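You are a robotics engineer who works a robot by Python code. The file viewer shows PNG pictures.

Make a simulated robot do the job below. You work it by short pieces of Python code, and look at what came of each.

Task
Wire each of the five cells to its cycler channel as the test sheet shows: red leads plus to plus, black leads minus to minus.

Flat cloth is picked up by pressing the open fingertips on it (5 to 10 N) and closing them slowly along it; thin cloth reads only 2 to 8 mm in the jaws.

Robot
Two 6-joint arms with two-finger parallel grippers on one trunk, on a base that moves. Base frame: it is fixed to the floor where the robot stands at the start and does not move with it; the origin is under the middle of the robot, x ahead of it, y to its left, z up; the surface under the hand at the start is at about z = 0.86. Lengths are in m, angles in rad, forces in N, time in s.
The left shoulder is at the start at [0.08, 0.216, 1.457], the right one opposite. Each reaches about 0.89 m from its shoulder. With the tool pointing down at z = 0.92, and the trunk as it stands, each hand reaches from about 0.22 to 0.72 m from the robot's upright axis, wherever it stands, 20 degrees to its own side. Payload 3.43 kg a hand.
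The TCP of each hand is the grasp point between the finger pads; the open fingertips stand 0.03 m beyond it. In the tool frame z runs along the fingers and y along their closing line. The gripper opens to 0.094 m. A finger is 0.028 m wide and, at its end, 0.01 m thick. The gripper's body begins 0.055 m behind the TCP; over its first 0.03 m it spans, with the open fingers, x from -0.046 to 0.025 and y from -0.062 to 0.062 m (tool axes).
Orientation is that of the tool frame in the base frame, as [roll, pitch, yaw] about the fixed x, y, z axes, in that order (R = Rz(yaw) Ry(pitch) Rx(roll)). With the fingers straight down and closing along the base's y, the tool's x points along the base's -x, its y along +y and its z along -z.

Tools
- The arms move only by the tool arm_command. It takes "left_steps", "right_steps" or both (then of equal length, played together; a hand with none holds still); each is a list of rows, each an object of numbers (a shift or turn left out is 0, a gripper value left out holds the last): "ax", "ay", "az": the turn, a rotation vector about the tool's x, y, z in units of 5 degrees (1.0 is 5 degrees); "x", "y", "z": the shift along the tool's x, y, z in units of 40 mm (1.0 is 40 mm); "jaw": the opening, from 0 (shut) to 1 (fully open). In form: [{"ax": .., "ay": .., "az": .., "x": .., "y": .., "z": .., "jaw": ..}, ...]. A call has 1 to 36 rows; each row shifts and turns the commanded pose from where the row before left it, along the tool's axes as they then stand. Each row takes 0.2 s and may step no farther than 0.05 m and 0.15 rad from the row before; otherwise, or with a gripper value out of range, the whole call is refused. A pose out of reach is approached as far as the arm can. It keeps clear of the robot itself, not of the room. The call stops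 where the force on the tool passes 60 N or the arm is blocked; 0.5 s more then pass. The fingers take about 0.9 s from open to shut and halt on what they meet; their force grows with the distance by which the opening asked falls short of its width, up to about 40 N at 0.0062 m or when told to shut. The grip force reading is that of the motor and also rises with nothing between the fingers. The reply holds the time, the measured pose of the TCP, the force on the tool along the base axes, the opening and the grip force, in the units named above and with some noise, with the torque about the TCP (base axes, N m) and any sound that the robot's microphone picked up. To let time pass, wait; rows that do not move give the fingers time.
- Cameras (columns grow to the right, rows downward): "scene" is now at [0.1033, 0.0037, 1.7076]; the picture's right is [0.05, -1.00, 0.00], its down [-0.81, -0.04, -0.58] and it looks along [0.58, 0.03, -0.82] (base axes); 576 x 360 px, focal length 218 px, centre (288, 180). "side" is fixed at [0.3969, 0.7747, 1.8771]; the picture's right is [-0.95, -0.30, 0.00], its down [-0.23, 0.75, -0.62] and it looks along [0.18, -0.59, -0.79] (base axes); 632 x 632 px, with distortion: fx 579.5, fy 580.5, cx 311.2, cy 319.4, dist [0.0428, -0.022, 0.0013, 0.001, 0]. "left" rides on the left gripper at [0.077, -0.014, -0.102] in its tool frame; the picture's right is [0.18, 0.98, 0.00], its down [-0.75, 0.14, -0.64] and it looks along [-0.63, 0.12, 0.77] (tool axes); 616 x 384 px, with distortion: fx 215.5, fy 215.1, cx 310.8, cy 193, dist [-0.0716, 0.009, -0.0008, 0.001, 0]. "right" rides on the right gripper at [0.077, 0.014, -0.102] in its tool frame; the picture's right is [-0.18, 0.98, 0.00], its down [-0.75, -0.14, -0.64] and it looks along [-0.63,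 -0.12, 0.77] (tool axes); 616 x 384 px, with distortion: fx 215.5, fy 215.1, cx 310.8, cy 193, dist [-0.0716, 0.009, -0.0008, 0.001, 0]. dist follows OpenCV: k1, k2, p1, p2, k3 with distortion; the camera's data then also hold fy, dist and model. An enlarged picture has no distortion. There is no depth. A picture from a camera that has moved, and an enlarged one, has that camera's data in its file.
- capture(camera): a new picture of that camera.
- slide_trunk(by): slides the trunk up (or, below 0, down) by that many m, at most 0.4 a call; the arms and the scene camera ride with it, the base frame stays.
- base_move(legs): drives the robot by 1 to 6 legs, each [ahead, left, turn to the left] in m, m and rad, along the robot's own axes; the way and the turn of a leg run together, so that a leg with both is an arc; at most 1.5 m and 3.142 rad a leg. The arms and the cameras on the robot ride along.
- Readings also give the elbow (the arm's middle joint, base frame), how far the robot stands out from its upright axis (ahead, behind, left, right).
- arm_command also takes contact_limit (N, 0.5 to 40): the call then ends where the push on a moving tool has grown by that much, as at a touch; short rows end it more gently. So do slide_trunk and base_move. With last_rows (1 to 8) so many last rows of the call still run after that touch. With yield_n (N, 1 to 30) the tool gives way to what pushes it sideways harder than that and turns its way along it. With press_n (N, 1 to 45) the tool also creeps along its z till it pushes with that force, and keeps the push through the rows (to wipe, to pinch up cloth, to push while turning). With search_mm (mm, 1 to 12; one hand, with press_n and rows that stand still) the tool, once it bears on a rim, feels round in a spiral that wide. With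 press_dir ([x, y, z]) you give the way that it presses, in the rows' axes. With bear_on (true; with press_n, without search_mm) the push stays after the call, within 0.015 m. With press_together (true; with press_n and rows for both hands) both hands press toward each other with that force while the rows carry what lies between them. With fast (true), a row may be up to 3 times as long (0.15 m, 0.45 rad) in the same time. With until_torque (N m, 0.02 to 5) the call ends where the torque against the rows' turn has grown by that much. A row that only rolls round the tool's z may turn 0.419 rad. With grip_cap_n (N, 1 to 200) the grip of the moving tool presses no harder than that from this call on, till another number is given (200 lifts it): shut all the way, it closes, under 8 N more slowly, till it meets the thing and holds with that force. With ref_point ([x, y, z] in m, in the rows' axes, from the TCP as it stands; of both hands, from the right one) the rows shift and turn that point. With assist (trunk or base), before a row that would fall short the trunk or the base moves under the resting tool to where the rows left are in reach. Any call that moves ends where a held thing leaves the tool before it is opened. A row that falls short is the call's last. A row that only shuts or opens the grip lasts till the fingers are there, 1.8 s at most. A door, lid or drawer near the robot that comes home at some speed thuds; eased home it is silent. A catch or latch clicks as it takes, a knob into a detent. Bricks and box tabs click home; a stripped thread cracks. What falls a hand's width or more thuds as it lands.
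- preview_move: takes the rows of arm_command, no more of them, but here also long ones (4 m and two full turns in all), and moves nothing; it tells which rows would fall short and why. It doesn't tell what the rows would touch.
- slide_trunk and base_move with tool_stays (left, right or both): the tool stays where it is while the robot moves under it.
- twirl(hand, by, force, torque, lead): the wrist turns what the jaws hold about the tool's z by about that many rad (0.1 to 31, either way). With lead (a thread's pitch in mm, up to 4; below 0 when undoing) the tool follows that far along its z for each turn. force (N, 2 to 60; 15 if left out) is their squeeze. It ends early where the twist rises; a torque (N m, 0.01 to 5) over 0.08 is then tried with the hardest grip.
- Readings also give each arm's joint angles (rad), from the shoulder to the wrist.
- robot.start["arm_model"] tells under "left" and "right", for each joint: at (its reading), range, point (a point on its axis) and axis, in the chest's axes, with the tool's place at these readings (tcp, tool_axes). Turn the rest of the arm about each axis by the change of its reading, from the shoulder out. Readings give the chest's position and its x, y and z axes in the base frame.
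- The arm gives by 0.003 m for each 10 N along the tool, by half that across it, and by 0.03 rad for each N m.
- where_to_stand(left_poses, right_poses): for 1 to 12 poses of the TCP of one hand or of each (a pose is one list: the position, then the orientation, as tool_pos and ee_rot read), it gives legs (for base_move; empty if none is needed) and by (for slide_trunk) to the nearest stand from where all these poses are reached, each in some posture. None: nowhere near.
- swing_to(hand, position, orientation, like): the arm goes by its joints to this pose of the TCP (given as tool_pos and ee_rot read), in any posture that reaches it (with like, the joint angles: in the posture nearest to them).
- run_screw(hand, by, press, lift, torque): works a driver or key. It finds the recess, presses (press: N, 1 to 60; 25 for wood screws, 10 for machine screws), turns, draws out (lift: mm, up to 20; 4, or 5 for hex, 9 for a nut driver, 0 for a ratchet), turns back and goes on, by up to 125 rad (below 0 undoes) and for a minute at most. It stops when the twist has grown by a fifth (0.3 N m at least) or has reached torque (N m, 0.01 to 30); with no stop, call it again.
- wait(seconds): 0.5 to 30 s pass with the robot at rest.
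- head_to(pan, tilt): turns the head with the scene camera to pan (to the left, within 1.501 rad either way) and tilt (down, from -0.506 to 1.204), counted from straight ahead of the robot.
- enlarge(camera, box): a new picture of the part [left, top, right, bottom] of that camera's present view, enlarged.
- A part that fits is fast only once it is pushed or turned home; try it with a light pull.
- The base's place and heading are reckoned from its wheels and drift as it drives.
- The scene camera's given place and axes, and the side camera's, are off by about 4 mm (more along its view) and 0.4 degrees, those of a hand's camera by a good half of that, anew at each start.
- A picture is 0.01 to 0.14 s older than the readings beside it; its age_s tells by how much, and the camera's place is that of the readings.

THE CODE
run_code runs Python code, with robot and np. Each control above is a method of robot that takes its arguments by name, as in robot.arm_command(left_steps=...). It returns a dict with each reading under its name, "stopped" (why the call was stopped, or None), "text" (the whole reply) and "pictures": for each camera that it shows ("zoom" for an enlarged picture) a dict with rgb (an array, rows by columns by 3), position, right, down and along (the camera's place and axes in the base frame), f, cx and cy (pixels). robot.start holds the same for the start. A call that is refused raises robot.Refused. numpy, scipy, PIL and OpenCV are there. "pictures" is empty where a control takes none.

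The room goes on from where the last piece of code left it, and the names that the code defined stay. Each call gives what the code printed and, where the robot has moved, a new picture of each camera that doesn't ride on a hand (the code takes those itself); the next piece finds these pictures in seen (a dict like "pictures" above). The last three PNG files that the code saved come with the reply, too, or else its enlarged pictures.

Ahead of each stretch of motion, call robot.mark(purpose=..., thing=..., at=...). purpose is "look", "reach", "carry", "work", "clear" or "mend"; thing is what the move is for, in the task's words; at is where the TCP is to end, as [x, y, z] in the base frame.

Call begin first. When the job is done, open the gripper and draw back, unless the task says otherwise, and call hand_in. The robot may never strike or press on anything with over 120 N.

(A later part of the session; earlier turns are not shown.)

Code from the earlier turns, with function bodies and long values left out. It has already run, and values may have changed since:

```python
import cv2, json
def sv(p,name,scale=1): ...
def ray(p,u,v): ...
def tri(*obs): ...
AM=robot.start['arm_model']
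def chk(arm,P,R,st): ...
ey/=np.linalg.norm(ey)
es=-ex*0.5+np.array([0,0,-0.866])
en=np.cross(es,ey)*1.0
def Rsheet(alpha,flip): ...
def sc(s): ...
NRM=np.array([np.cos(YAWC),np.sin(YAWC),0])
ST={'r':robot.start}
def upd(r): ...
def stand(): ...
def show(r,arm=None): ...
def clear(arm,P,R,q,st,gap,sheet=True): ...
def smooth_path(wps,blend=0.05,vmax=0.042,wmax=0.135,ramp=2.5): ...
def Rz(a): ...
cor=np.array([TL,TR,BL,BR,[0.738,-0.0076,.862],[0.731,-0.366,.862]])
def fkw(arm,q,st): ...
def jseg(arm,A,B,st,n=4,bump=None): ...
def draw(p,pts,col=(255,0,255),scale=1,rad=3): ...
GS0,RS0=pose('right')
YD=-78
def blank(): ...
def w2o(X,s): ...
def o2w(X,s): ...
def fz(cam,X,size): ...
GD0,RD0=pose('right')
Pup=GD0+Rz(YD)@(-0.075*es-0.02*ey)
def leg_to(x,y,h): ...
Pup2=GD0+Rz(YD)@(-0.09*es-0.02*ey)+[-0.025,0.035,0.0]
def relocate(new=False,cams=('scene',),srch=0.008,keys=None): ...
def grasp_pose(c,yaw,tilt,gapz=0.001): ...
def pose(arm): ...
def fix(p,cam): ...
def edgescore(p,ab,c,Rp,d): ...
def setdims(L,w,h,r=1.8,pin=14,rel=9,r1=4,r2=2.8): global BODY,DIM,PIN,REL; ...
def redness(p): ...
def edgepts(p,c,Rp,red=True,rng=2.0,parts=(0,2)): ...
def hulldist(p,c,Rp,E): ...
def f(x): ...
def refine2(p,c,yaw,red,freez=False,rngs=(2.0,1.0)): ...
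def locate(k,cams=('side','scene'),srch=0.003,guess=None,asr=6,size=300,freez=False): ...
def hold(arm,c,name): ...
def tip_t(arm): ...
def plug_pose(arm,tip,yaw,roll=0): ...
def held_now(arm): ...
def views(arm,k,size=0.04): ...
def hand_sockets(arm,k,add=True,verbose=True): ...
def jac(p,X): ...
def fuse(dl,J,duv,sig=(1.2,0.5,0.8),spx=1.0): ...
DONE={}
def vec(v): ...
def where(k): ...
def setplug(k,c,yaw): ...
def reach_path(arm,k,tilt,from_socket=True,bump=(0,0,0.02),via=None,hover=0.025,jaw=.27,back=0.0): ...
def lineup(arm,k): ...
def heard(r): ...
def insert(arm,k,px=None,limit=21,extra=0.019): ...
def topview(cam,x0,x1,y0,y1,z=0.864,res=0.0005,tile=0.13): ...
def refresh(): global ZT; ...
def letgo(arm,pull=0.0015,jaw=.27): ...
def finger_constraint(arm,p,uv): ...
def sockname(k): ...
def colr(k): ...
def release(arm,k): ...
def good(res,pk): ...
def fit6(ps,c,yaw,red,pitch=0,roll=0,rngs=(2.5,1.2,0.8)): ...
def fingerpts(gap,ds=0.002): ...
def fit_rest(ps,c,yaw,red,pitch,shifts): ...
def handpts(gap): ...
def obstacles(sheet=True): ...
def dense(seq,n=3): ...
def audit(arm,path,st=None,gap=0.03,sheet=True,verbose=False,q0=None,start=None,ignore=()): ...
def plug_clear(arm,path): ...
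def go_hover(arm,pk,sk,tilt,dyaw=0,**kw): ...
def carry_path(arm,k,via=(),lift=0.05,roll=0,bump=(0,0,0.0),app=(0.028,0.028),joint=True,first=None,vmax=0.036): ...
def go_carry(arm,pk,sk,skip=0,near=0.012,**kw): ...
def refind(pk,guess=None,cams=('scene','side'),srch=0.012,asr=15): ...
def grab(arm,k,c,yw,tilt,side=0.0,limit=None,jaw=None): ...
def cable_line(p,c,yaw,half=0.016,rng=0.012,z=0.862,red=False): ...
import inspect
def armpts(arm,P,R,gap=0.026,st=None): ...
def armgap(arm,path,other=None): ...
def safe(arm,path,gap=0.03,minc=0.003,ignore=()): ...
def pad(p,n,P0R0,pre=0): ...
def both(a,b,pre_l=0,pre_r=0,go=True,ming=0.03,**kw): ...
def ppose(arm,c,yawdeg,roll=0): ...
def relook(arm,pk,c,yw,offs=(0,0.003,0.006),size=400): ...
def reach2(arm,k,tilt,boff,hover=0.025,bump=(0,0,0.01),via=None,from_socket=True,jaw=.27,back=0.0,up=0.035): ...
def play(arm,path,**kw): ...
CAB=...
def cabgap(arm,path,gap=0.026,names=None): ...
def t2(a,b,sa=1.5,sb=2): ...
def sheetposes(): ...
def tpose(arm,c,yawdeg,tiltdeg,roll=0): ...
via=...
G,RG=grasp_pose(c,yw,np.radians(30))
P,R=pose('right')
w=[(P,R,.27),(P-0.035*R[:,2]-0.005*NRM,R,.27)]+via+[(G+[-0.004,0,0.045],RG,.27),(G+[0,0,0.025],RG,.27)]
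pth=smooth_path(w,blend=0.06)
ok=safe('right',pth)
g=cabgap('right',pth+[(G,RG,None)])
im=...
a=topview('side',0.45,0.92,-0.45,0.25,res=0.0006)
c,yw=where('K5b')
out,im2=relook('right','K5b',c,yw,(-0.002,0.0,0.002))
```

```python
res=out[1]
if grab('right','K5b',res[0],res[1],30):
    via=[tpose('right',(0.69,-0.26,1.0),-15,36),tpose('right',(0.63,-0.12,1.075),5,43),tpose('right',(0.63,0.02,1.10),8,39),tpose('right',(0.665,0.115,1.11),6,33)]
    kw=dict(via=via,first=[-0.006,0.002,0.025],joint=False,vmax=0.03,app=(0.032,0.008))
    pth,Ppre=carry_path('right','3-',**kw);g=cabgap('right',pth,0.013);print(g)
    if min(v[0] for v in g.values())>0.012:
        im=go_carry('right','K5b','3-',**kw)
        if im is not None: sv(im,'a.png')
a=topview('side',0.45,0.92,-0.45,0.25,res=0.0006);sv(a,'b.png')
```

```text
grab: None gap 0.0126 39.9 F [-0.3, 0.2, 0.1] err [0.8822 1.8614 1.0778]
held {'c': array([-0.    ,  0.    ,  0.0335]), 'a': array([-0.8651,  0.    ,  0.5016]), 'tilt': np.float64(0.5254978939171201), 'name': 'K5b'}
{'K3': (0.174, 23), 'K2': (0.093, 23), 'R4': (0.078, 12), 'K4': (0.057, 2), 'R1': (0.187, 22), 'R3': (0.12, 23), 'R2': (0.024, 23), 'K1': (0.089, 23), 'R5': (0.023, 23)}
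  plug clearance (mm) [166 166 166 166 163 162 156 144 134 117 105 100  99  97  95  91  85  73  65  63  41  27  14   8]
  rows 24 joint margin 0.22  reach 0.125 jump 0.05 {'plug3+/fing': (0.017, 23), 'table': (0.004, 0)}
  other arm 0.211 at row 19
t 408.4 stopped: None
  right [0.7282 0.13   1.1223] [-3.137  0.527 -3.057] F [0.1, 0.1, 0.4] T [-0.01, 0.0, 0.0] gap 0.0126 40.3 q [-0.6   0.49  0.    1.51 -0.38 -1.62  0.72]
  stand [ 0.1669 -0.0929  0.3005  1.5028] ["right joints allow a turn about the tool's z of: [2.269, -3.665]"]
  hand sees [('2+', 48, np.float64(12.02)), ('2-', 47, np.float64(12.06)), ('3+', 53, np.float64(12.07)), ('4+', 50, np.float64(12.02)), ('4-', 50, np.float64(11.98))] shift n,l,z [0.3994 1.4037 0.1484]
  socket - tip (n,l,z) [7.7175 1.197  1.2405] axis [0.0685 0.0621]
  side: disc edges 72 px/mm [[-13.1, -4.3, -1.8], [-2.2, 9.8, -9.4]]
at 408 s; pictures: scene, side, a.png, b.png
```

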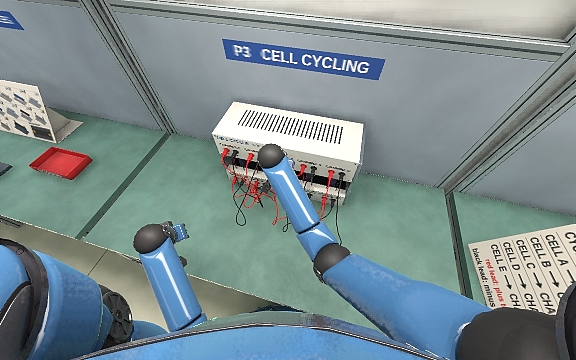

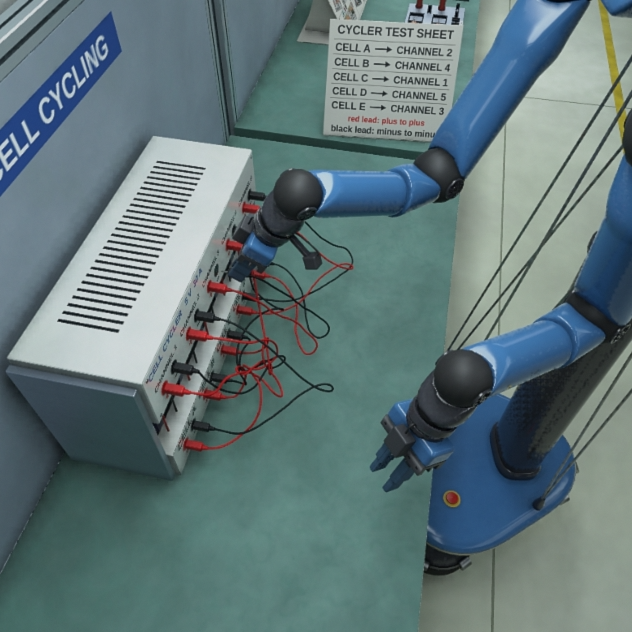

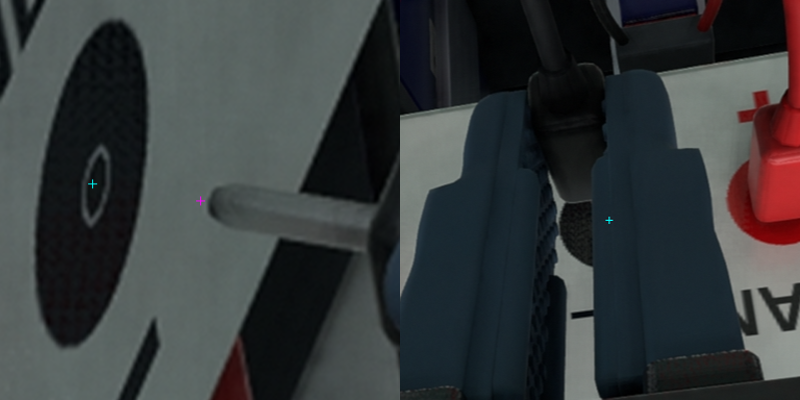

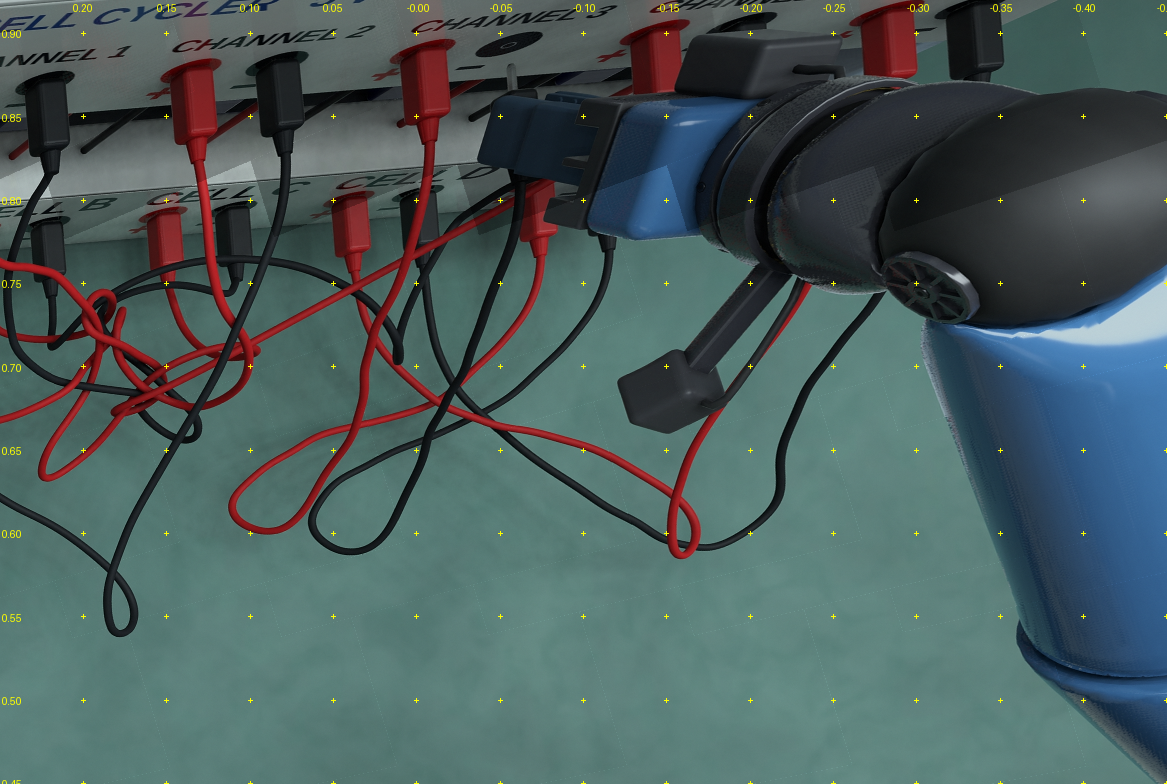

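```python
ok=insert('right','3-',px=(8,2))
if ok: DONE['3-']='K5b'
print(len(DONE),DONE)
print(Pup,Pup2,en)
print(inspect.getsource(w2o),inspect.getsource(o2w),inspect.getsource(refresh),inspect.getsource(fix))
print(AM['right']['range'])
```

```text
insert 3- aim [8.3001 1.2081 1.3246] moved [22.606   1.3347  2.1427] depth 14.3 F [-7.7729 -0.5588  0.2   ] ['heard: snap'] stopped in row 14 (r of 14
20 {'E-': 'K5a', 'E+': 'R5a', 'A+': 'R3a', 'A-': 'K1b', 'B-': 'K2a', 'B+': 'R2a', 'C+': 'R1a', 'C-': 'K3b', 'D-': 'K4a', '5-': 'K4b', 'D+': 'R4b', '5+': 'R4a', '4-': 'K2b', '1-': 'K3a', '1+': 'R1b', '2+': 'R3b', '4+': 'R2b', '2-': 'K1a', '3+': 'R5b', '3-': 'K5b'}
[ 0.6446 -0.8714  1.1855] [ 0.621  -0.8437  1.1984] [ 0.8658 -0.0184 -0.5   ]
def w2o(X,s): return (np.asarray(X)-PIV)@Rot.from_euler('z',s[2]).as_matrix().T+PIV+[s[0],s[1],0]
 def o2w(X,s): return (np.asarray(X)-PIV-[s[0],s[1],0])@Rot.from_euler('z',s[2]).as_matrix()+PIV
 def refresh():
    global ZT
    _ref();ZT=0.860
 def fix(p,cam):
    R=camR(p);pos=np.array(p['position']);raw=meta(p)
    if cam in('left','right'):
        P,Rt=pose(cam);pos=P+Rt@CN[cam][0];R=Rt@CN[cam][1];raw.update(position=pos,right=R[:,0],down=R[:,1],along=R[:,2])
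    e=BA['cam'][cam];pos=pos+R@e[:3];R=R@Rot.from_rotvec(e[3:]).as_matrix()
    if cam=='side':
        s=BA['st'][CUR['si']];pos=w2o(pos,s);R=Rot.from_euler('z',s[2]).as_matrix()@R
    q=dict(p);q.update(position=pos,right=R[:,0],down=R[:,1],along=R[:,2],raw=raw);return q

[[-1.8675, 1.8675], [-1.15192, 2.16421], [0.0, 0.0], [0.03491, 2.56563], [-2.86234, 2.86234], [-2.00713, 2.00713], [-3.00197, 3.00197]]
at 412 s; pictures: scene, side
```

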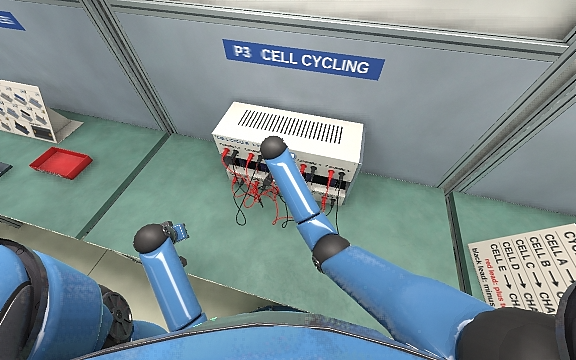

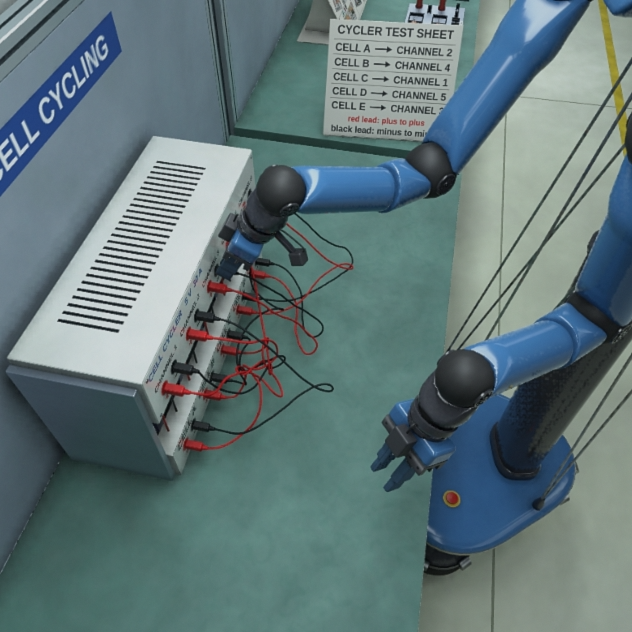

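```python
def spose(dx,dy,dz,deg): return GS0+[dx,dy,dz],Rz(deg)@RS0
def sheetposes():
    return [(GD0+Rz(YD)@(-0.075*es-0.02*ey),RD0),(GD0,RD0),(GD0+[0,0,.03],RD0),spose(-0.02,-0.43,.03,-52),spose(-0.035,-0.25,.025,-22),spose(-0.045,-0.14,.005,0),spose(-0.025,-0.02,0,4),(spose(-0.025,-0.02,0,4)[0]-0.06*es,Rz(4)@RS0)]
out=[]
for bx in (-0.03,0.0,0.03,0.06,0.09):
  for by in (-0.18,-0.22,-0.26,-0.30):
    for bh in (-0.1,0.0,0.1,0.2,0.3):
      sh=[round(float(sc(chk('right',P,R,(bx,by,bh,1.503)))),2) for P,R in sheetposes()]
      out.append((min(sh),bx,by,bh,sh))
for o in sorted(out,reverse=True)[:16]: print(o)
for P,R in sheetposes(): print(np.round(chk('right',P,R,(0.03,-0.26,0.1,1.503))[0],2))
print(ST['r']['right_joint angles'])
```

```text
(0.02, 0.09, -0.3, 0.0, [0.23, 0.35, 0.3, 0.16, 0.04, 0.02, 0.21, 0.14])
(0.02, 0.06, -0.3, 0.1, [0.25, 0.37, 0.32, 0.16, 0.04, 0.02, 0.17, 0.09])
(0.02, 0.03, -0.3, 0.2, [0.28, 0.4, 0.34, 0.17, 0.04, 0.02, 0.11, 0.04])
(0.0, 0.09, -0.26, -0.1, [0.3, 0.33, 0.36, 0.17, 0.03, 0.0, 0.11, 0.04])
(-0.02, 0.09, -0.3, 0.1, [0.19, 0.31, 0.26, 0.11, 0.0, -0.02, 0.18, 0.13])
(-0.03, 0.06, -0.3, 0.2, [0.22, 0.33, 0.28, 0.12, -0.0, -0.03, 0.17, 0.13])
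(-0.03, 0.03, -0.3, 0.3, [0.25, 0.37, 0.31, 0.13, -0.0, -0.03, 0.17, 0.14])
(-0.03, 0.0, -0.26, 0.3, [0.05, 0.06, 0.15, 0.17, 0.0, -0.03, 0.11, 0.03])
(-0.04, 0.09, -0.26, 0.0, [0.26, 0.37, 0.31, 0.13, -0.01, -0.04, 0.16, 0.12])
(-0.04, 0.06, -0.22, 0.0, [0.0, 0.02, 0.11, 0.17, -0.01, -0.04, 0.12, 0.04])
(-0.04, 0.06, -0.26, 0.1, [0.29, 0.3, 0.34, 0.14, -0.01, -0.04, 0.16, 0.13])
(-0.04, 0.03, -0.26, 0.2, [0.18, 0.19, 0.28, 0.15, -0.01, -0.04, 0.17, 0.1])
(-0.05, 0.09, -0.22, -0.1, [0.08, 0.1, 0.19, 0.15, -0.01, -0.05, 0.16, 0.09])
(-0.06, 0.09, -0.3, 0.2, [0.16, 0.27, 0.22, 0.07, -0.04, -0.06, 0.13, 0.08])
(-0.07, 0.06, -0.3, 0.3, [0.19, 0.3, 0.25, 0.08, -0.04, -0.07, 0.12, 0.07])
(-0.08, 0.09, -0.26, 0.1, [0.22, 0.33, 0.27, 0.08, -0.05, -0.08, 0.11, 0.06])
[ 1.02  0.95  0.    0.7   0.91 -1.63  2.33]
[ 0.96  0.85  0.    0.7   0.9  -1.52  2.28]
[ 0.96  0.84  0.    0.82  0.9  -1.59  2.36]
[ 0.66  0.63  0.    1.2   0.93 -1.81  2.4 ]
[ 0.34  0.62  0.    1.2   0.94 -1.97  2.27]
[ 0.11  0.74  0.    0.92  0.87 -1.99  2.04]
[-0.09  1.01  0.    0.37  0.84 -1.71  1.91]
Traceback (most recent call last):
  File "code167", line 12, in <module>
    for P,R in sheetposes(): print(np.round(chk('right',P,R,(0.03,-0.26,0.1,1.503))[0],2))
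                                            ~~~~~~~~~~~~~~~~~~~~~~~~~~~~~~~~~~~~~~~^^^
TypeError: 'NoneType' object is not subscriptable
at 412 s; pictures: none, as the robot has not moved
```

```python
print(np.abs(Rsheet(np.radians(45),1)-RS0).max())
def plan(al,dxf=-0.022):
    R0=Rsheet(np.radians(al),1);sp=lambda dx,dy,dz,deg:(GS0+[dx,dy,dz],Rz(deg)@R0);RD=Rz(YD)@R0
    return [(GD0+Rz(YD)@(-0.06*es-0.02*ey),RD),(GD0,RD),(GD0+[0,0,.03],RD),sp(0.02,-0.45,.03,-50),sp(0.0,-0.29,.02,-20),sp(dxf-0.003,-0.16,.005,-2),sp(dxf,-0.09,.004,0),sp(dxf,-0.02,0,0),(GS0+[dxf,-0.02,0]-0.045*es-0.03*ey,R0)]
for al in (45,50,55):
  out=[]
  for bx in (0.0,0.02,0.04,0.06,0.08,0.1):
    for by in (-0.22,-0.25,-0.28,-0.31,-0.34):
      for bh in (-0.1,0.0,0.1,0.2,0.3):
        sh=[round(float(sc(chk('right',P,R,(bx,by,bh,1.505)))),2) for P,R in plan(al)]
        out.append((min(sh),bx,by,bh,sh))
  print(al)
  for o in sorted(out,reverse=True)[:5]: print('  ',o)
  # hand clearance from the plate at this slant
  R0=Rsheet(np.radians(al),1);H=handpts(0.007);X=H[:,:3]@R0.T+GS0;top=(cor[0]+cor[1])/2
  u=(X-top)@es;nn=(X-top)@en;b=H[:,4]>0
  print('   body above the top edge by',(-(u+H[:,3]))[b].min(),'finger depth',u[~b].max())
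X=np.array([0.64,-0.06,0.92])
pS=fz('side',X,0.13);sv(cv2.resize(pS['rgb'],None,fx=1.5,fy=1.5,interpolation=cv2.INTER_CUBIC),'b.png')
pC=fz('left',X,0.13);sv(cv2.resize(pC['rgb'],None,fx=2,fy=2,interpolation=cv2.INTER_CUBIC),'c.png')
```

```text
0.011880204711369413
45
   (0.11, 0.08, -0.34, 0.0, [0.27, 0.39, 0.33, 0.25, 0.11, 0.12, 0.23, 0.11, 0.14])
   (0.1, 0.06, -0.34, 0.1, [0.27, 0.38, 0.33, 0.24, 0.1, 0.11, 0.21, 0.14, 0.16])
   (0.09, 0.1, -0.31, -0.1, [0.28, 0.39, 0.34, 0.24, 0.09, 0.09, 0.2, 0.15, 0.17])
   (0.09, 0.02, -0.31, 0.2, [0.33, 0.43, 0.38, 0.26, 0.09, 0.09, 0.19, 0.09, 0.09])
   (0.08, 0.1, -0.34, 0.0, [0.23, 0.35, 0.3, 0.22, 0.08, 0.09, 0.2, 0.25, 0.24])
   body above the top edge by 0.005081487565941643 finger depth 0.0359289012063725
50
   (0.15, 0.08, -0.34, 0.0, [0.34, 0.45, 0.4, 0.31, 0.16, 0.16, 0.27, 0.15, 0.18])
   (0.14, 0.06, -0.34, 0.1, [0.33, 0.45, 0.4, 0.3, 0.14, 0.14, 0.25, 0.18, 0.21])
   (0.13, 0.1, -0.31, -0.1, [0.34, 0.45, 0.4, 0.3, 0.13, 0.13, 0.23, 0.19, 0.21])
   (0.13, 0.1, -0.34, 0.0, [0.3, 0.42, 0.37, 0.28, 0.13, 0.13, 0.24, 0.29, 0.28])
   (0.13, 0.04, -0.34, 0.2, [0.33, 0.45, 0.4, 0.29, 0.13, 0.13, 0.23, 0.21, 0.23])
   body above the top edge by -0.0014885060805101286 finger depth 0.03482450192413296
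55
   (0.19, 0.08, -0.34, 0.0, [0.41, 0.51, 0.44, 0.38, 0.21, 0.2, 0.31, 0.19, 0.22])
   (0.19, 0.06, -0.34, 0.1, [0.4, 0.52, 0.46, 0.37, 0.19, 0.19, 0.29, 0.21, 0.24])
   (0.18, 0.1, -0.34, 0.0, [0.37, 0.49, 0.44, 0.35, 0.18, 0.18, 0.28, 0.32, 0.33])
   (0.17, 0.1, -0.31, -0.1, [0.41, 0.52, 0.47, 0.36, 0.18, 0.17, 0.27, 0.22, 0.24])
   (0.17, 0.04, -0.34, 0.2, [0.4, 0.51, 0.47, 0.36, 0.18, 0.17, 0.27, 0.24, 0.26])
   body above the top edge by -0.008083835927178009 finger depth 0.03349173178491481
at 412 s; pictures: b.png, c.png
```

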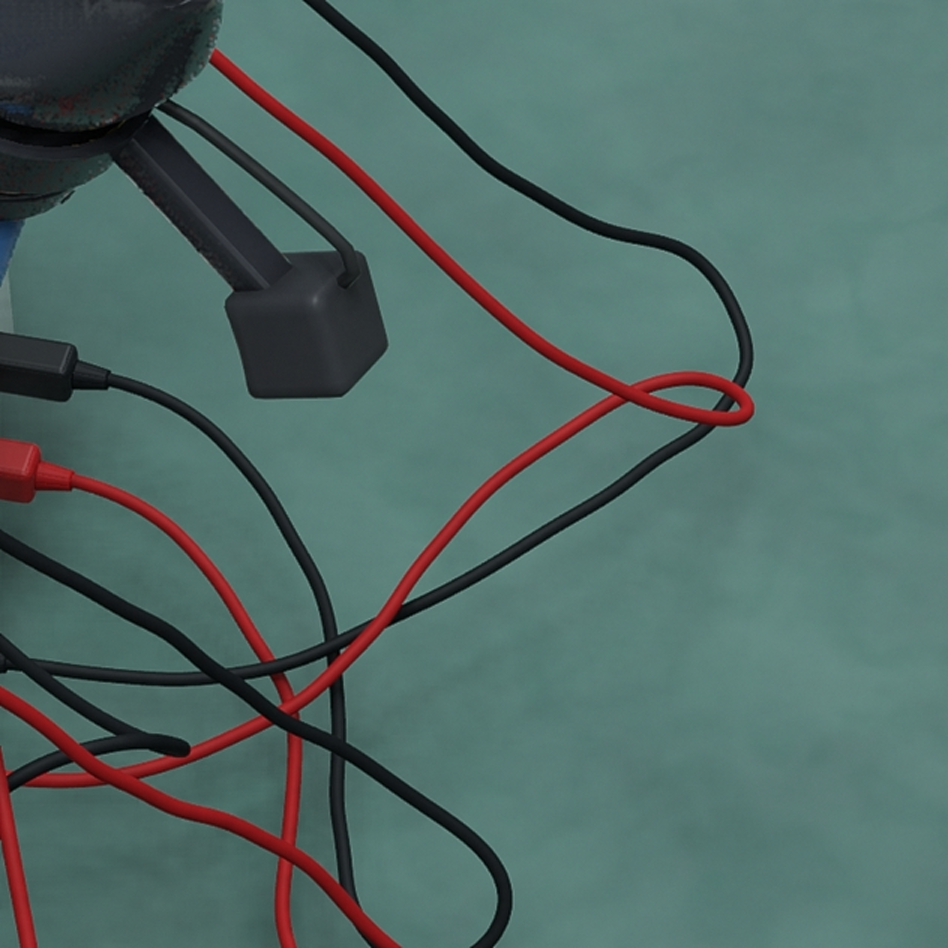

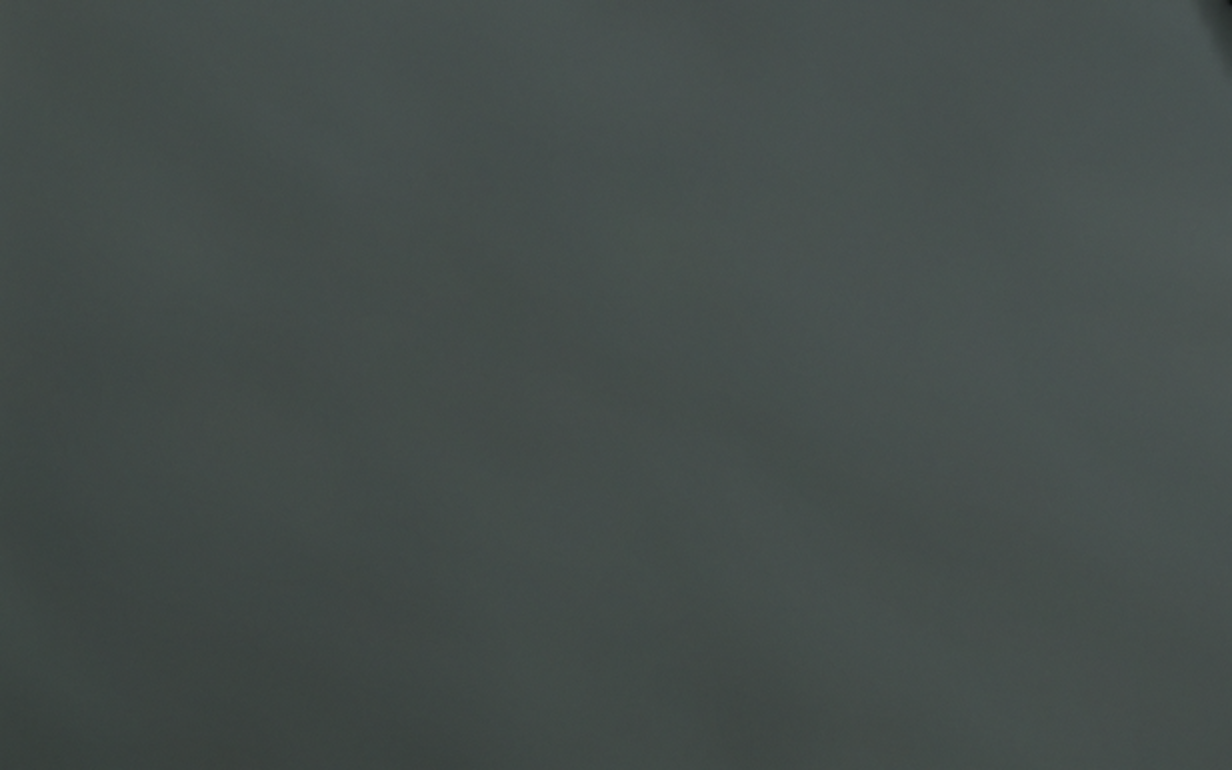

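```python
out=[]
for bx in np.arange(0.0,0.09,0.01):
  for by in np.arange(-0.35,-0.26,0.01):
    for bh in (0.05,0.1,0.15,0.2,0.25):
      if np.hypot(0.43-bx,-0.577-by)<0.475: continue
      sh=[round(float(sc(chk('right',P,R,(bx,by,bh,1.503)))),2) for P,R in plan(45)]
      out.append((min(sh),round(bx,2),round(by,2),bh,sh))
for o in sorted(out,reverse=True)[:6]: print('  ',o)
SS=sorted(out,reverse=True)[0][1:4];qpre=chk('right',*plan(45)[0],(*SS,1.503))[0];print(np.round(qpre,2))
release('right','3-')
CAB['K5']=[(0.74,0.131,1.094),(0.69,0.115,1.05),(0.64,0.09,0.97),(0.59,0.06,0.90)]
P,R=pose('right');st=stand()
qp=np.array([0.68,0.62,0,1.45,0.62,-1.72,1.5]);PK=fkw('right',qp,st);print(PK[0],fkw('right',qp,(*SS,1.503))[0])
via=[(*tpose('right',(0.67,0.05,1.13),8,36),.27),(*tpose('right',(0.68,-0.13,1.14),5,38),.27)]
w=[(P,R,.27),(P-0.035*R[:,2]-0.005*NRM,R,.27)]+via;w+=jseg('right',w[-1],PK,st,5,(-0.03,-0.02,0.0))+[(*PK,0.4)]
pth=smooth_path(w,blend=0.05)
print(safe('right',pth),cabgap('right',pth))
print(np.array([np.r_[p[0]+0.03*p[1][:,2],chk('right',p[0],p[1],stand())[0][[0,1,3,4,5,6]]] for p in pth])[::2]);blank()
```

```text
(0.08, np.float64(0.05), np.float64(-0.29), 0.05, [0.33, 0.41, 0.38, 0.26, 0.09, 0.08, 0.18, 0.1, 0.09])
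   (0.08, np.float64(0.04), np.float64(-0.3), 0.1, [0.32, 0.43, 0.37, 0.26, 0.09, 0.08, 0.19, 0.09, 0.09])
   (0.08, np.float64(0.03), np.float64(-0.3), 0.15, [0.32, 0.42, 0.38, 0.26, 0.09, 0.08, 0.18, 0.1, 0.1])
   (0.08, np.float64(0.03), np.float64(-0.31), 0.15, [0.32, 0.43, 0.37, 0.26, 0.09, 0.09, 0.2, 0.08, 0.08])
   (0.08, np.float64(0.02), np.float64(-0.31), 0.2, [0.32, 0.43, 0.37, 0.26, 0.09, 0.08, 0.19, 0.09, 0.09])
   (0.08, np.float64(0.02), np.float64(-0.33), 0.25, [0.29, 0.4, 0.35, 0.24, 0.08, 0.08, 0.18, 0.14, 0.14])
[ 0.94  0.76  0.    1.03  0.92 -1.68  2.45]
  light pull: F(n,l,z) [ 5.1732  1.8784 -1.3   ] moved [-0.9682 -0.5048 -0.8952] []
[ 0.8984 -0.3849  1.1894] [ 0.6862 -0.7535  1.1898]
  rows 25 joint margin 0.19  reach 0.124 jump 0.07 {'cycler/fing': (0.005, 0), 'walls/fing': (0.016, 0), 'plug3+/fing': (0.01, 0), 'plug3-/fing': (0.005, 1)}
  other arm 0.225 at row 2
True {'K3': (0.22, 2), 'K2': (0.071, 3), 'R4': (0.084, 6), 'K4': (0.063, 11), 'R1': (0.22, 2), 'R3': (0.154, 2), 'R2': (0.047, 2), 'K1': (0.118, 2), 'R5': (0.062, 2), 'K5': (0.044, 2)}
[[ 0.7605  0.133   1.1039 -0.5705  0.5346  1.4608 -0.363  -1.6018  0.7   ]
 [ 0.7162  0.1023  1.1293 -0.6082  0.4057  1.7469 -0.3985 -1.7261  0.655 ]
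 [ 0.6741  0.0365  1.1336 -0.6064  0.1824  2.0659 -0.4304 -1.7485  0.584 ]
 [ 0.6731 -0.0443  1.138  -0.4634  0.0365  2.2617 -0.3802 -1.7447  0.4778]
 [ 0.6831 -0.1229  1.1393 -0.2421 -0.0702  2.3787 -0.2742 -1.6945  0.3452]
 [ 0.7069 -0.1493  1.1272 -0.0778 -0.0252  2.3193 -0.1293 -1.7121  0.4824]
 [ 0.7375 -0.1716  1.1176  0.064   0.0484  2.2217  0.002  -1.7268  0.6337]
 [ 0.7707 -0.1993  1.1142  0.2005  0.1371  2.1094  0.1293 -1.7446  0.786 ]
 [ 0.8049 -0.2319  1.1167  0.3269  0.2359  1.9833  0.2498 -1.7575  0.944 ]
 [ 0.8385 -0.2689  1.125   0.4433  0.3424  1.8431  0.3656 -1.7619  1.1064]
 [ 0.8706 -0.3098  1.139   0.5491  0.4554  1.6892  0.4749 -1.7555  1.2716]
 [ 0.9002 -0.3537  1.158   0.6457  0.5721  1.5224  0.5814 -1.7343  1.4351]
 [ 0.9119 -0.3717  1.1661  0.6801  0.6208  1.4483  0.6201 -1.7193  1.4995]]
at 416 s; pictures: scene, side, a.png
```

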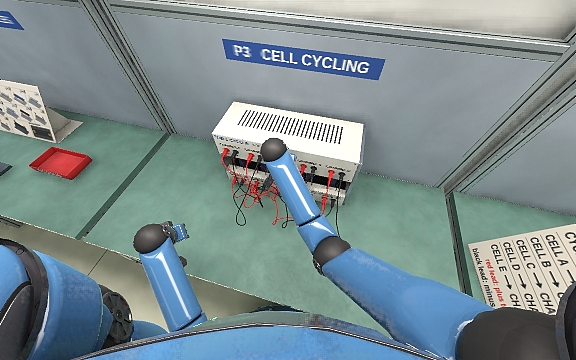

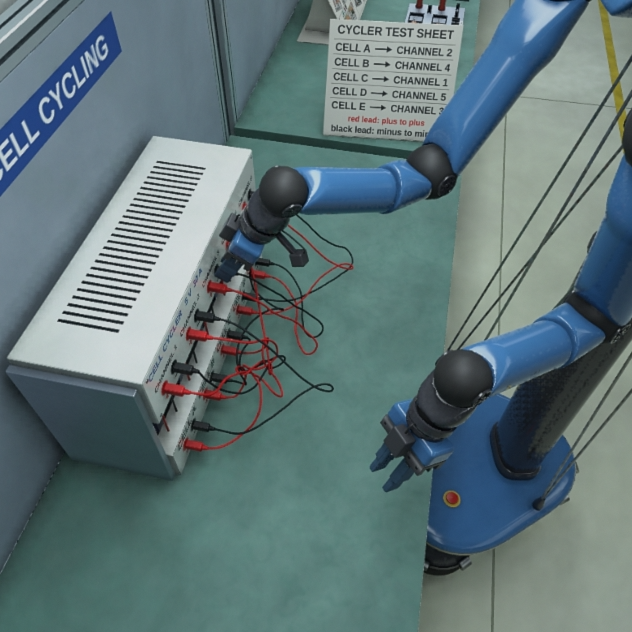

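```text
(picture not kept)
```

```python
SS=(0.03,-0.315,0.19);print([round(float(sc(chk('right',P_,R_,(*SS,1.503)))),2) for P_,R_ in plan(45)])
def drivecheck(q,S1):
    s0=np.array(stand());worst={}
    for t in np.linspace(0,1,11):
        s=s0*(1-t)+np.array([*S1,s0[3]])*t;P_,R_=fkw('right',q,s)
        for k,v in clear('right',P_,R_,q,s,0.04).items(): worst[k]=min(worst.get(k,9),round(float(v),3))
    return {k:v for k,v in worst.items() if v<0.15},P_
for q in (qp,np.array([0.62,0.70,0,1.40,0.62,-1.75,1.5]),np.array([0.72,0.75,0,1.35,0.68,-1.78,1.7])): print(q,drivecheck(q,SS),fkw('right',q,stand())[0])
```

```text
[0.3, 0.41, 0.35, 0.24, 0.08, 0.07, 0.18, 0.14, 0.14]
[ 0.68  0.62  0.    1.45  0.62 -1.72  1.5 ] ({'sheet/fing': 0.117, 'sheet/body': 0.111}, array([ 0.7247, -0.6852,  1.1894])) [ 0.8984 -0.3849  1.1894]
[ 0.62  0.7   0.    1.4   0.62 -1.75  1.5 ] ({'sheet/body': 0.144}, array([ 0.7488, -0.6578,  1.2176])) [ 0.9194 -0.3549  1.2176]
[ 0.72  0.75  0.    1.35  0.68 -1.78  1.7 ] ({'sheet/fing': 0.117, 'sheet/body': 0.134}, array([ 0.7382, -0.7108,  1.2351])) [ 0.9148 -0.4087  1.2351]
at 416 s; pictures: none, as the robot has not moved
```

```python
robot.mark(purpose='clear',thing='black lead in channel 3 minus',at=vec(PK[0]))
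r=play('right',pth);show(r,'right')
X=np.array([0.64,-0.06,0.92])
pS=fz('side',X,0.13);sv(cv2.resize(pS['rgb'],None,fx=1.5,fy=1.5,interpolation=cv2.INTER_CUBIC),'b.png')
pC=fz('scene',X,0.13);sv(cv2.resize(pC['rgb'],None,fx=2,fy=2,interpolation=cv2.INTER_CUBIC),'c.png')
p=fz('scene',np.array([0.72,0.15,0.98]),0.22);sv(cv2.resize(p['rgb'],None,fx=2.4,fy=2.4,interpolation=cv2.INTER_CUBIC),'a.png')
```

```text
t 421.8 stopped: None
  right [ 0.8948 -0.3843  1.189 ] [ 2.674 -0.502  1.588] F [-0.1, 0.6, -1.7] T [0.0, 0.03, 0.04] gap 0.0415 0.1 q [ 0.68  0.62  0.    1.46  0.62 -1.73  1.51]
  stand [ 0.1671 -0.0937  0.3005  1.5026] ["right joints allow a turn about the tool's z of: [1.396, -4.363]"]
at 422 s; pictures: scene, side, b.png, c.png, a.png
```

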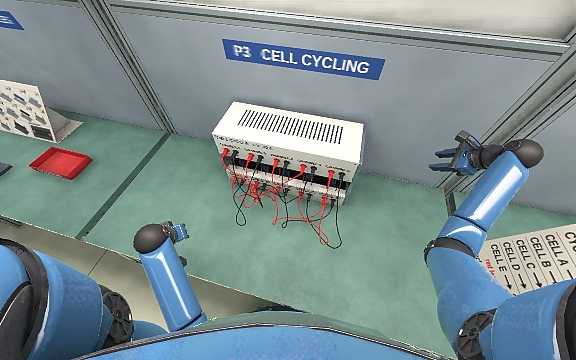

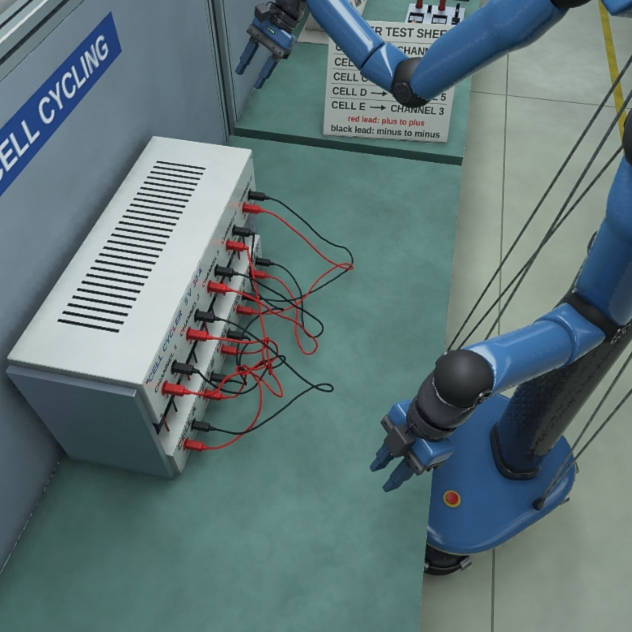

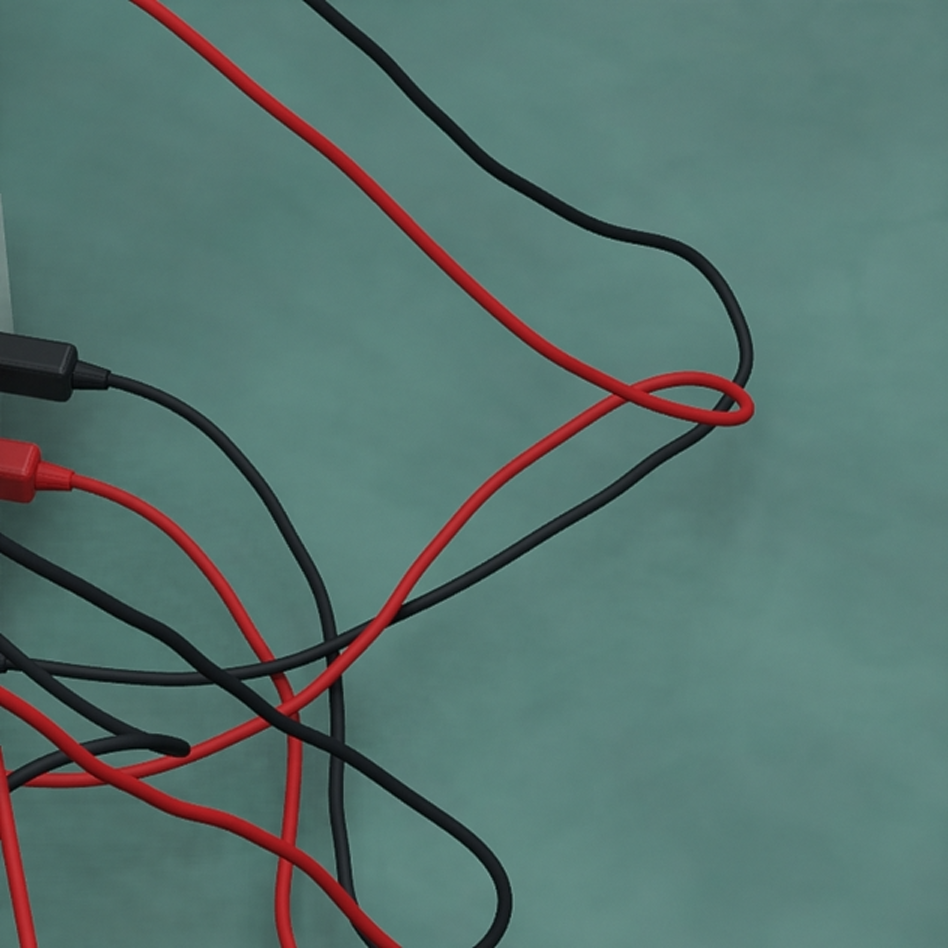

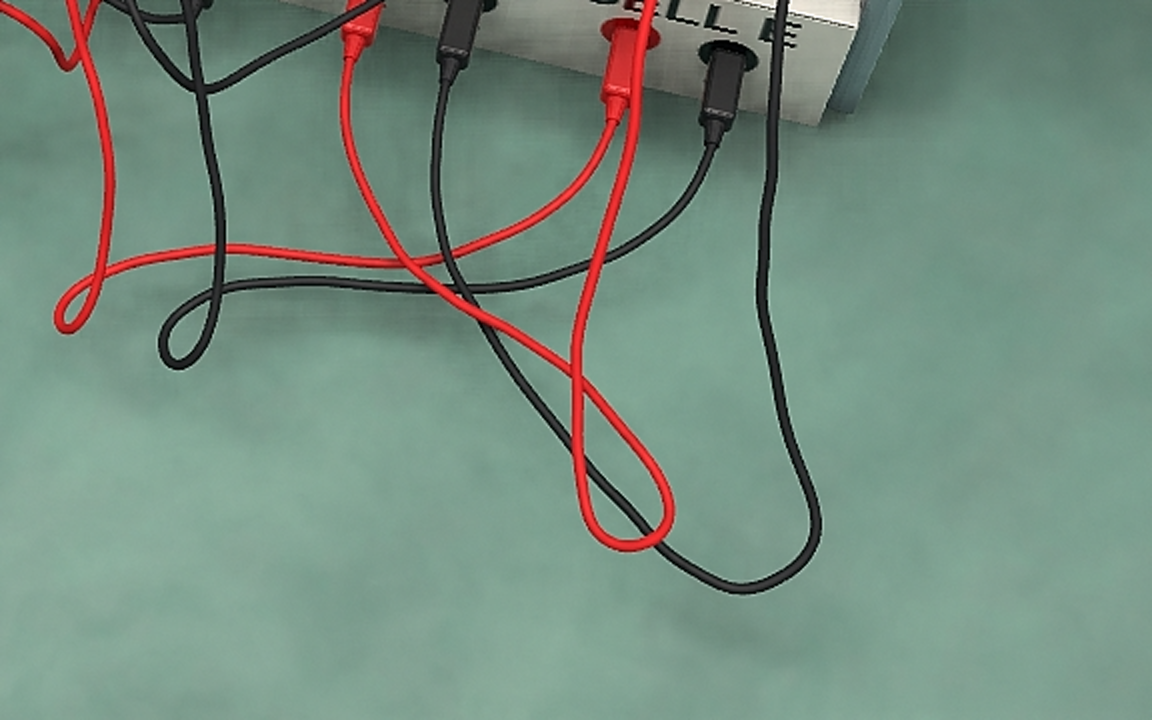

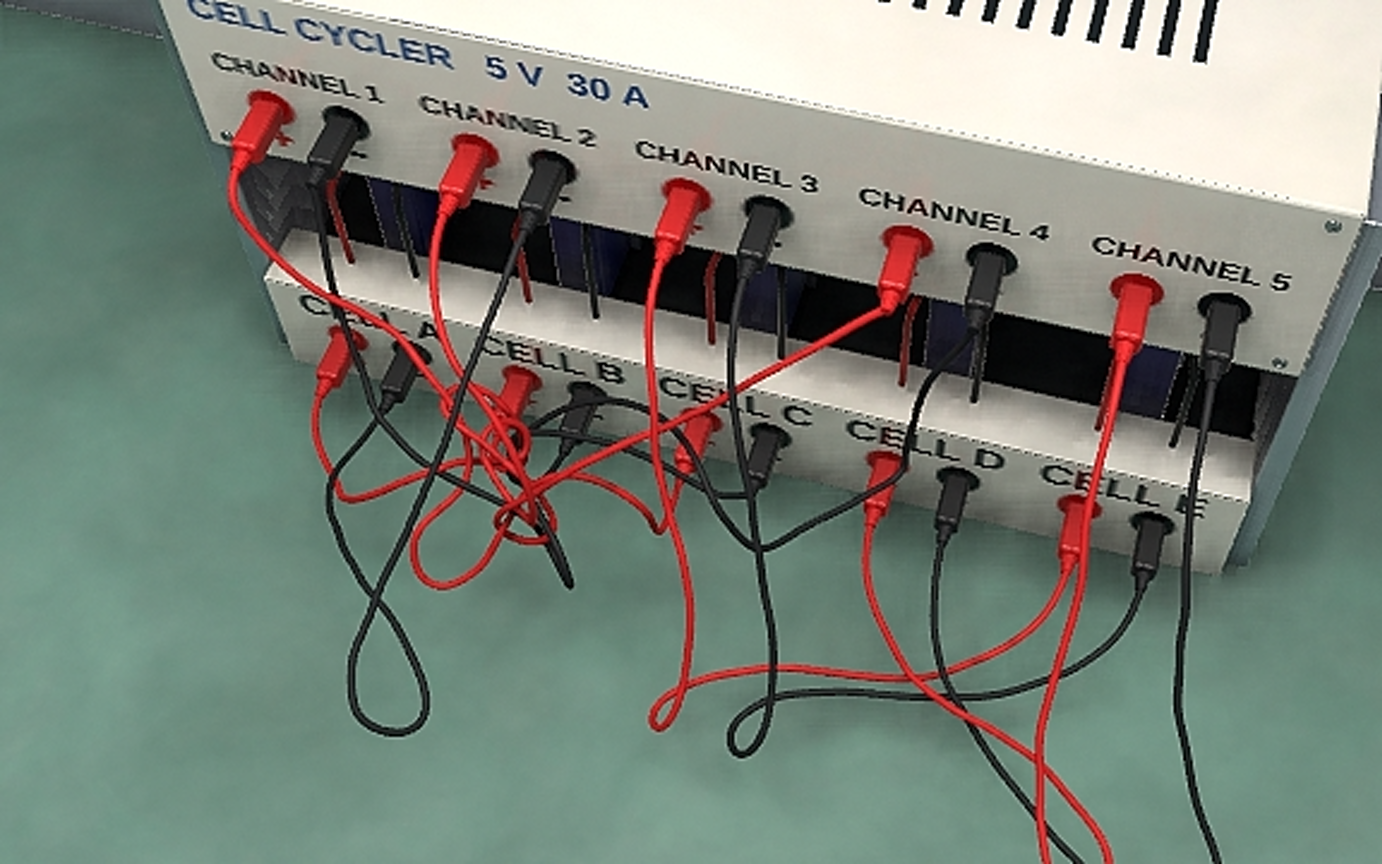

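```python
def curve3(a,b,sa=1.5,sb=2,n=150):
    def rs(p,s):
        p=(np.array(p,float)+.5)/s-.5;L=np.r_[0,np.cumsum(np.linalg.norm(np.diff(p,axis=0),axis=1))];t=np.linspace(0,L[-1],n)
        return np.stack([np.interp(t,L,p[:,0]),np.interp(t,L,p[:,1])],1)
    A=rs(a,sa);B=rs(b,sb);ra=[ray(pS,*u) for u in A];rb=[ray(pC,*u) for u in B]
    oa,ob=ra[0][0],rb[0][0];da=np.array([r[1] for r in ra]);db=np.array([r[1] for r in rb])
    N=np.cross(da[:,None],db[None]);C=np.abs(N@(ob-oa))/np.linalg.norm(N,axis=2)
    D=np.full((n,n),1e9);D[0,:]=C[0,:];D[:,0]=C[:,0];Bk={}
    for i in range(1,n):
        for j in range(1,n):
            o=[(D[i-1,j-1],(i-1,j-1)),(D[i-1,j]+2e-4,(i-1,j)),(D[i,j-1]+2e-4,(i,j-1))];m=min(o);D[i,j]=m[0]+C[i,j];Bk[i,j]=m[1]
    e=min([(D[n-1,j],(n-1,j)) for j in range(2*n//3,n)]+[(D[i,n-1],(i,n-1)) for i in range(2*n//3,n)])[1];P=[]
    while e in Bk: P.append(e);e=Bk[e]
    return np.array([np.r_[tri((pS,*A[i]),(pC,*B[j]))[0],C[i,j]] for i,j in P[::-1]])
CV={}
CV['K4']=curve3([(0,665),(170,680),(260,670),(330,648),(410,608),(520,548),(610,495),(660,455),(710,428),(740,385),(747,345),(730,295),(690,252),(610,232),(490,165),(380,60),(315,0)],
                [(449,82),(436,170),(441,240),(465,295),(500,355),(560,432),(640,525),(700,575),(745,590),(795,568),(816,525),(790,440),(762,300),(765,200),(772,150)])
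CV['R4']=curve3([(0,778),(90,780),(190,755),(290,710),(370,630),(420,565),(490,485),(560,437),(630,395),(690,379),(735,390),(748,410),(725,420),(670,410),(560,360),(450,265),(330,152),(260,100),(140,0)],
                [(352,60),(345,115),(360,185),(410,265),(470,310),(570,370),(640,445),(668,500),(658,535),(625,546),(592,525),(580,460),(578,340),(600,250),(630,150),(640,60)])
CV['K5']=curve3([(108,379),(170,398),(230,445),(280,515),(320,590),(335,670),(337,780),(345,870),(365,930)],
                [(712,148),(690,200),(640,243),(570,272),(500,287),(420,287),(320,282),(230,288),(180,312)])
CV['R5']=curve3([(72,480),(130,500),(190,545),(240,620),(285,690),(295,760),(285,880),(287,945)],
                [(613,122),(590,175),(540,218),(470,248),(400,263),(320,257),(230,249),(150,258),(100,275)])
for k,v in CV.items(): print(k);print(np.round(v[::12],3))
blank()
```

```text
K4
[[ 0.748  0.022  0.896  0.001]
 [ 0.717  0.017  0.897  0.   ]
 [ 0.687  0.007  0.899  0.001]
 [ 0.661 -0.01   0.902  0.   ]
 [ 0.638 -0.032  0.908  0.   ]
 [ 0.62  -0.058  0.907  0.   ]
 [ 0.602 -0.083  0.911  0.   ]
 [ 0.59  -0.11   0.903  0.001]
 [ 0.583 -0.132  0.913  0.   ]
 [ 0.6   -0.15   0.927  0.   ]
 [ 0.621 -0.139  0.944  0.001]
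 [ 0.639 -0.124  0.968  0.   ]
 [ 0.657 -0.11   0.993  0.001]
 [ 0.675 -0.102  1.021  0.   ]]
R4
[[ 0.734  0.06   0.899  0.001]
 [ 0.701  0.046  0.897  0.001]
 [ 0.674  0.021  0.898  0.   ]
 [ 0.654 -0.004  0.914  0.   ]
 [ 0.635 -0.017  0.948  0.   ]
 [ 0.636 -0.048  0.927  0.   ]
 [ 0.622 -0.078  0.925  0.   ]
 [ 0.598 -0.101  0.93   0.001]
 [ 0.574 -0.084  0.943  0.   ]
 [ 0.594 -0.067  0.958  0.   ]
 [ 0.617 -0.058  0.976  0.001]
 [ 0.641 -0.055  1.     0.001]
 [ 0.664 -0.055  1.022  0.001]
 [ 0.687 -0.051  1.047  0.001]]
K5
[[ 0.754 -0.084  0.899  0.   ]
 [ 0.739 -0.082  0.9    0.001]
 [ 0.725 -0.077  0.896  0.   ]
 [ 0.711 -0.069  0.893  0.001]
 [ 0.697 -0.056  0.894  0.   ]
 [ 0.686 -0.042  0.893  0.001]
 [ 0.675 -0.027  0.895  0.   ]
 [ 0.667 -0.01   0.896  0.   ]
 [ 0.66   0.007  0.898  0.   ]
 [ 0.654  0.025  0.898  0.   ]
 [ 0.648  0.042  0.9    0.   ]
 [ 0.642  0.058  0.899  0.   ]
 [ 0.633  0.074  0.901  0.   ]]
R5
[[ 0.752 -0.044  0.9    0.   ]
 [ 0.738 -0.043  0.899  0.   ]
 [ 0.727 -0.04   0.895  0.   ]
 [ 0.714 -0.033  0.895  0.   ]
 [ 0.704 -0.025  0.891  0.   ]
 [ 0.693 -0.014  0.891  0.   ]
 [ 0.682 -0.002  0.892  0.   ]
 [ 0.672  0.012  0.894  0.   ]
 [ 0.665  0.027  0.895  0.   ]
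 [ 0.661  0.043  0.896  0.   ]
 [ 0.657  0.057  0.895  0.   ]
 [ 0.653  0.073  0.897  0.   ]
 [ 0.648  0.087  0.897  0.   ]]
at 422 s; pictures: a.png
```

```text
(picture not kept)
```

```python
robot.mark(purpose='reach',thing='test sheet',at=vec(GD0))
r=upd(robot.base_move(legs=[leg_to(*SS)]));show(r)
relocate(True,('scene',),0.012)
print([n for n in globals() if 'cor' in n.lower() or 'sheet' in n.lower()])
cen=(cor[0]+cor[1])/2
def corners(G,deg): return (cor-GS0)@Rz(deg).T+G
cD=corners(GD0,YD);print(cD)
pS=fz('side',cD[:4].mean(0),0.22);pC=fz('scene',cD[:4].mean(0),0.24)
sv(draw(pS,cD,scale=1.5,rad=6),'a.png');sv(draw(pC,cD,scale=2,rad=6),'b.png')
```

```text
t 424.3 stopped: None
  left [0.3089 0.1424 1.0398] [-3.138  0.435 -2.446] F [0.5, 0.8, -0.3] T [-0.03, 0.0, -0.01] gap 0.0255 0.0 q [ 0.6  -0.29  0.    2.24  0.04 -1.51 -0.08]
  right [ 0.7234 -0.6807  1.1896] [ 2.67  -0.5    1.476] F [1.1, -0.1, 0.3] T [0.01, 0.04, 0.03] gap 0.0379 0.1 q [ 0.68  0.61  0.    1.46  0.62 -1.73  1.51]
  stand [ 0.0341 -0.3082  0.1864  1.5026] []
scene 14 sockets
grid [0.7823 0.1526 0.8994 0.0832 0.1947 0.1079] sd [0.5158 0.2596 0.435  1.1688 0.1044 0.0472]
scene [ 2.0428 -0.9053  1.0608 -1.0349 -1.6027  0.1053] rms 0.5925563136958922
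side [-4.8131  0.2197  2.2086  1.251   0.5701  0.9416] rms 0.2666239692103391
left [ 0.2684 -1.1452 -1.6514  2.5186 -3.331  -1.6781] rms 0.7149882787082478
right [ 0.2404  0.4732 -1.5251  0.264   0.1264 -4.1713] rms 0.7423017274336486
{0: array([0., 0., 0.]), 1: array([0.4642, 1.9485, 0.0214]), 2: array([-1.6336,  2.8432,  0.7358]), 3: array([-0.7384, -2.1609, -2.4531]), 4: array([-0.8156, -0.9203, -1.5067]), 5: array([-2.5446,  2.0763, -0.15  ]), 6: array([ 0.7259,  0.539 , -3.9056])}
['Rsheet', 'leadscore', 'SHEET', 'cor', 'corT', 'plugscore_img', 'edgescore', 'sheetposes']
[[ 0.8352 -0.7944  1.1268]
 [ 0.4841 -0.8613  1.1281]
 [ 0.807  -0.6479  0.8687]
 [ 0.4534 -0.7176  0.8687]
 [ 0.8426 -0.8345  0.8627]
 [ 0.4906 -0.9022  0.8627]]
at 424 s; pictures: scene, side, a.png, b.png
```

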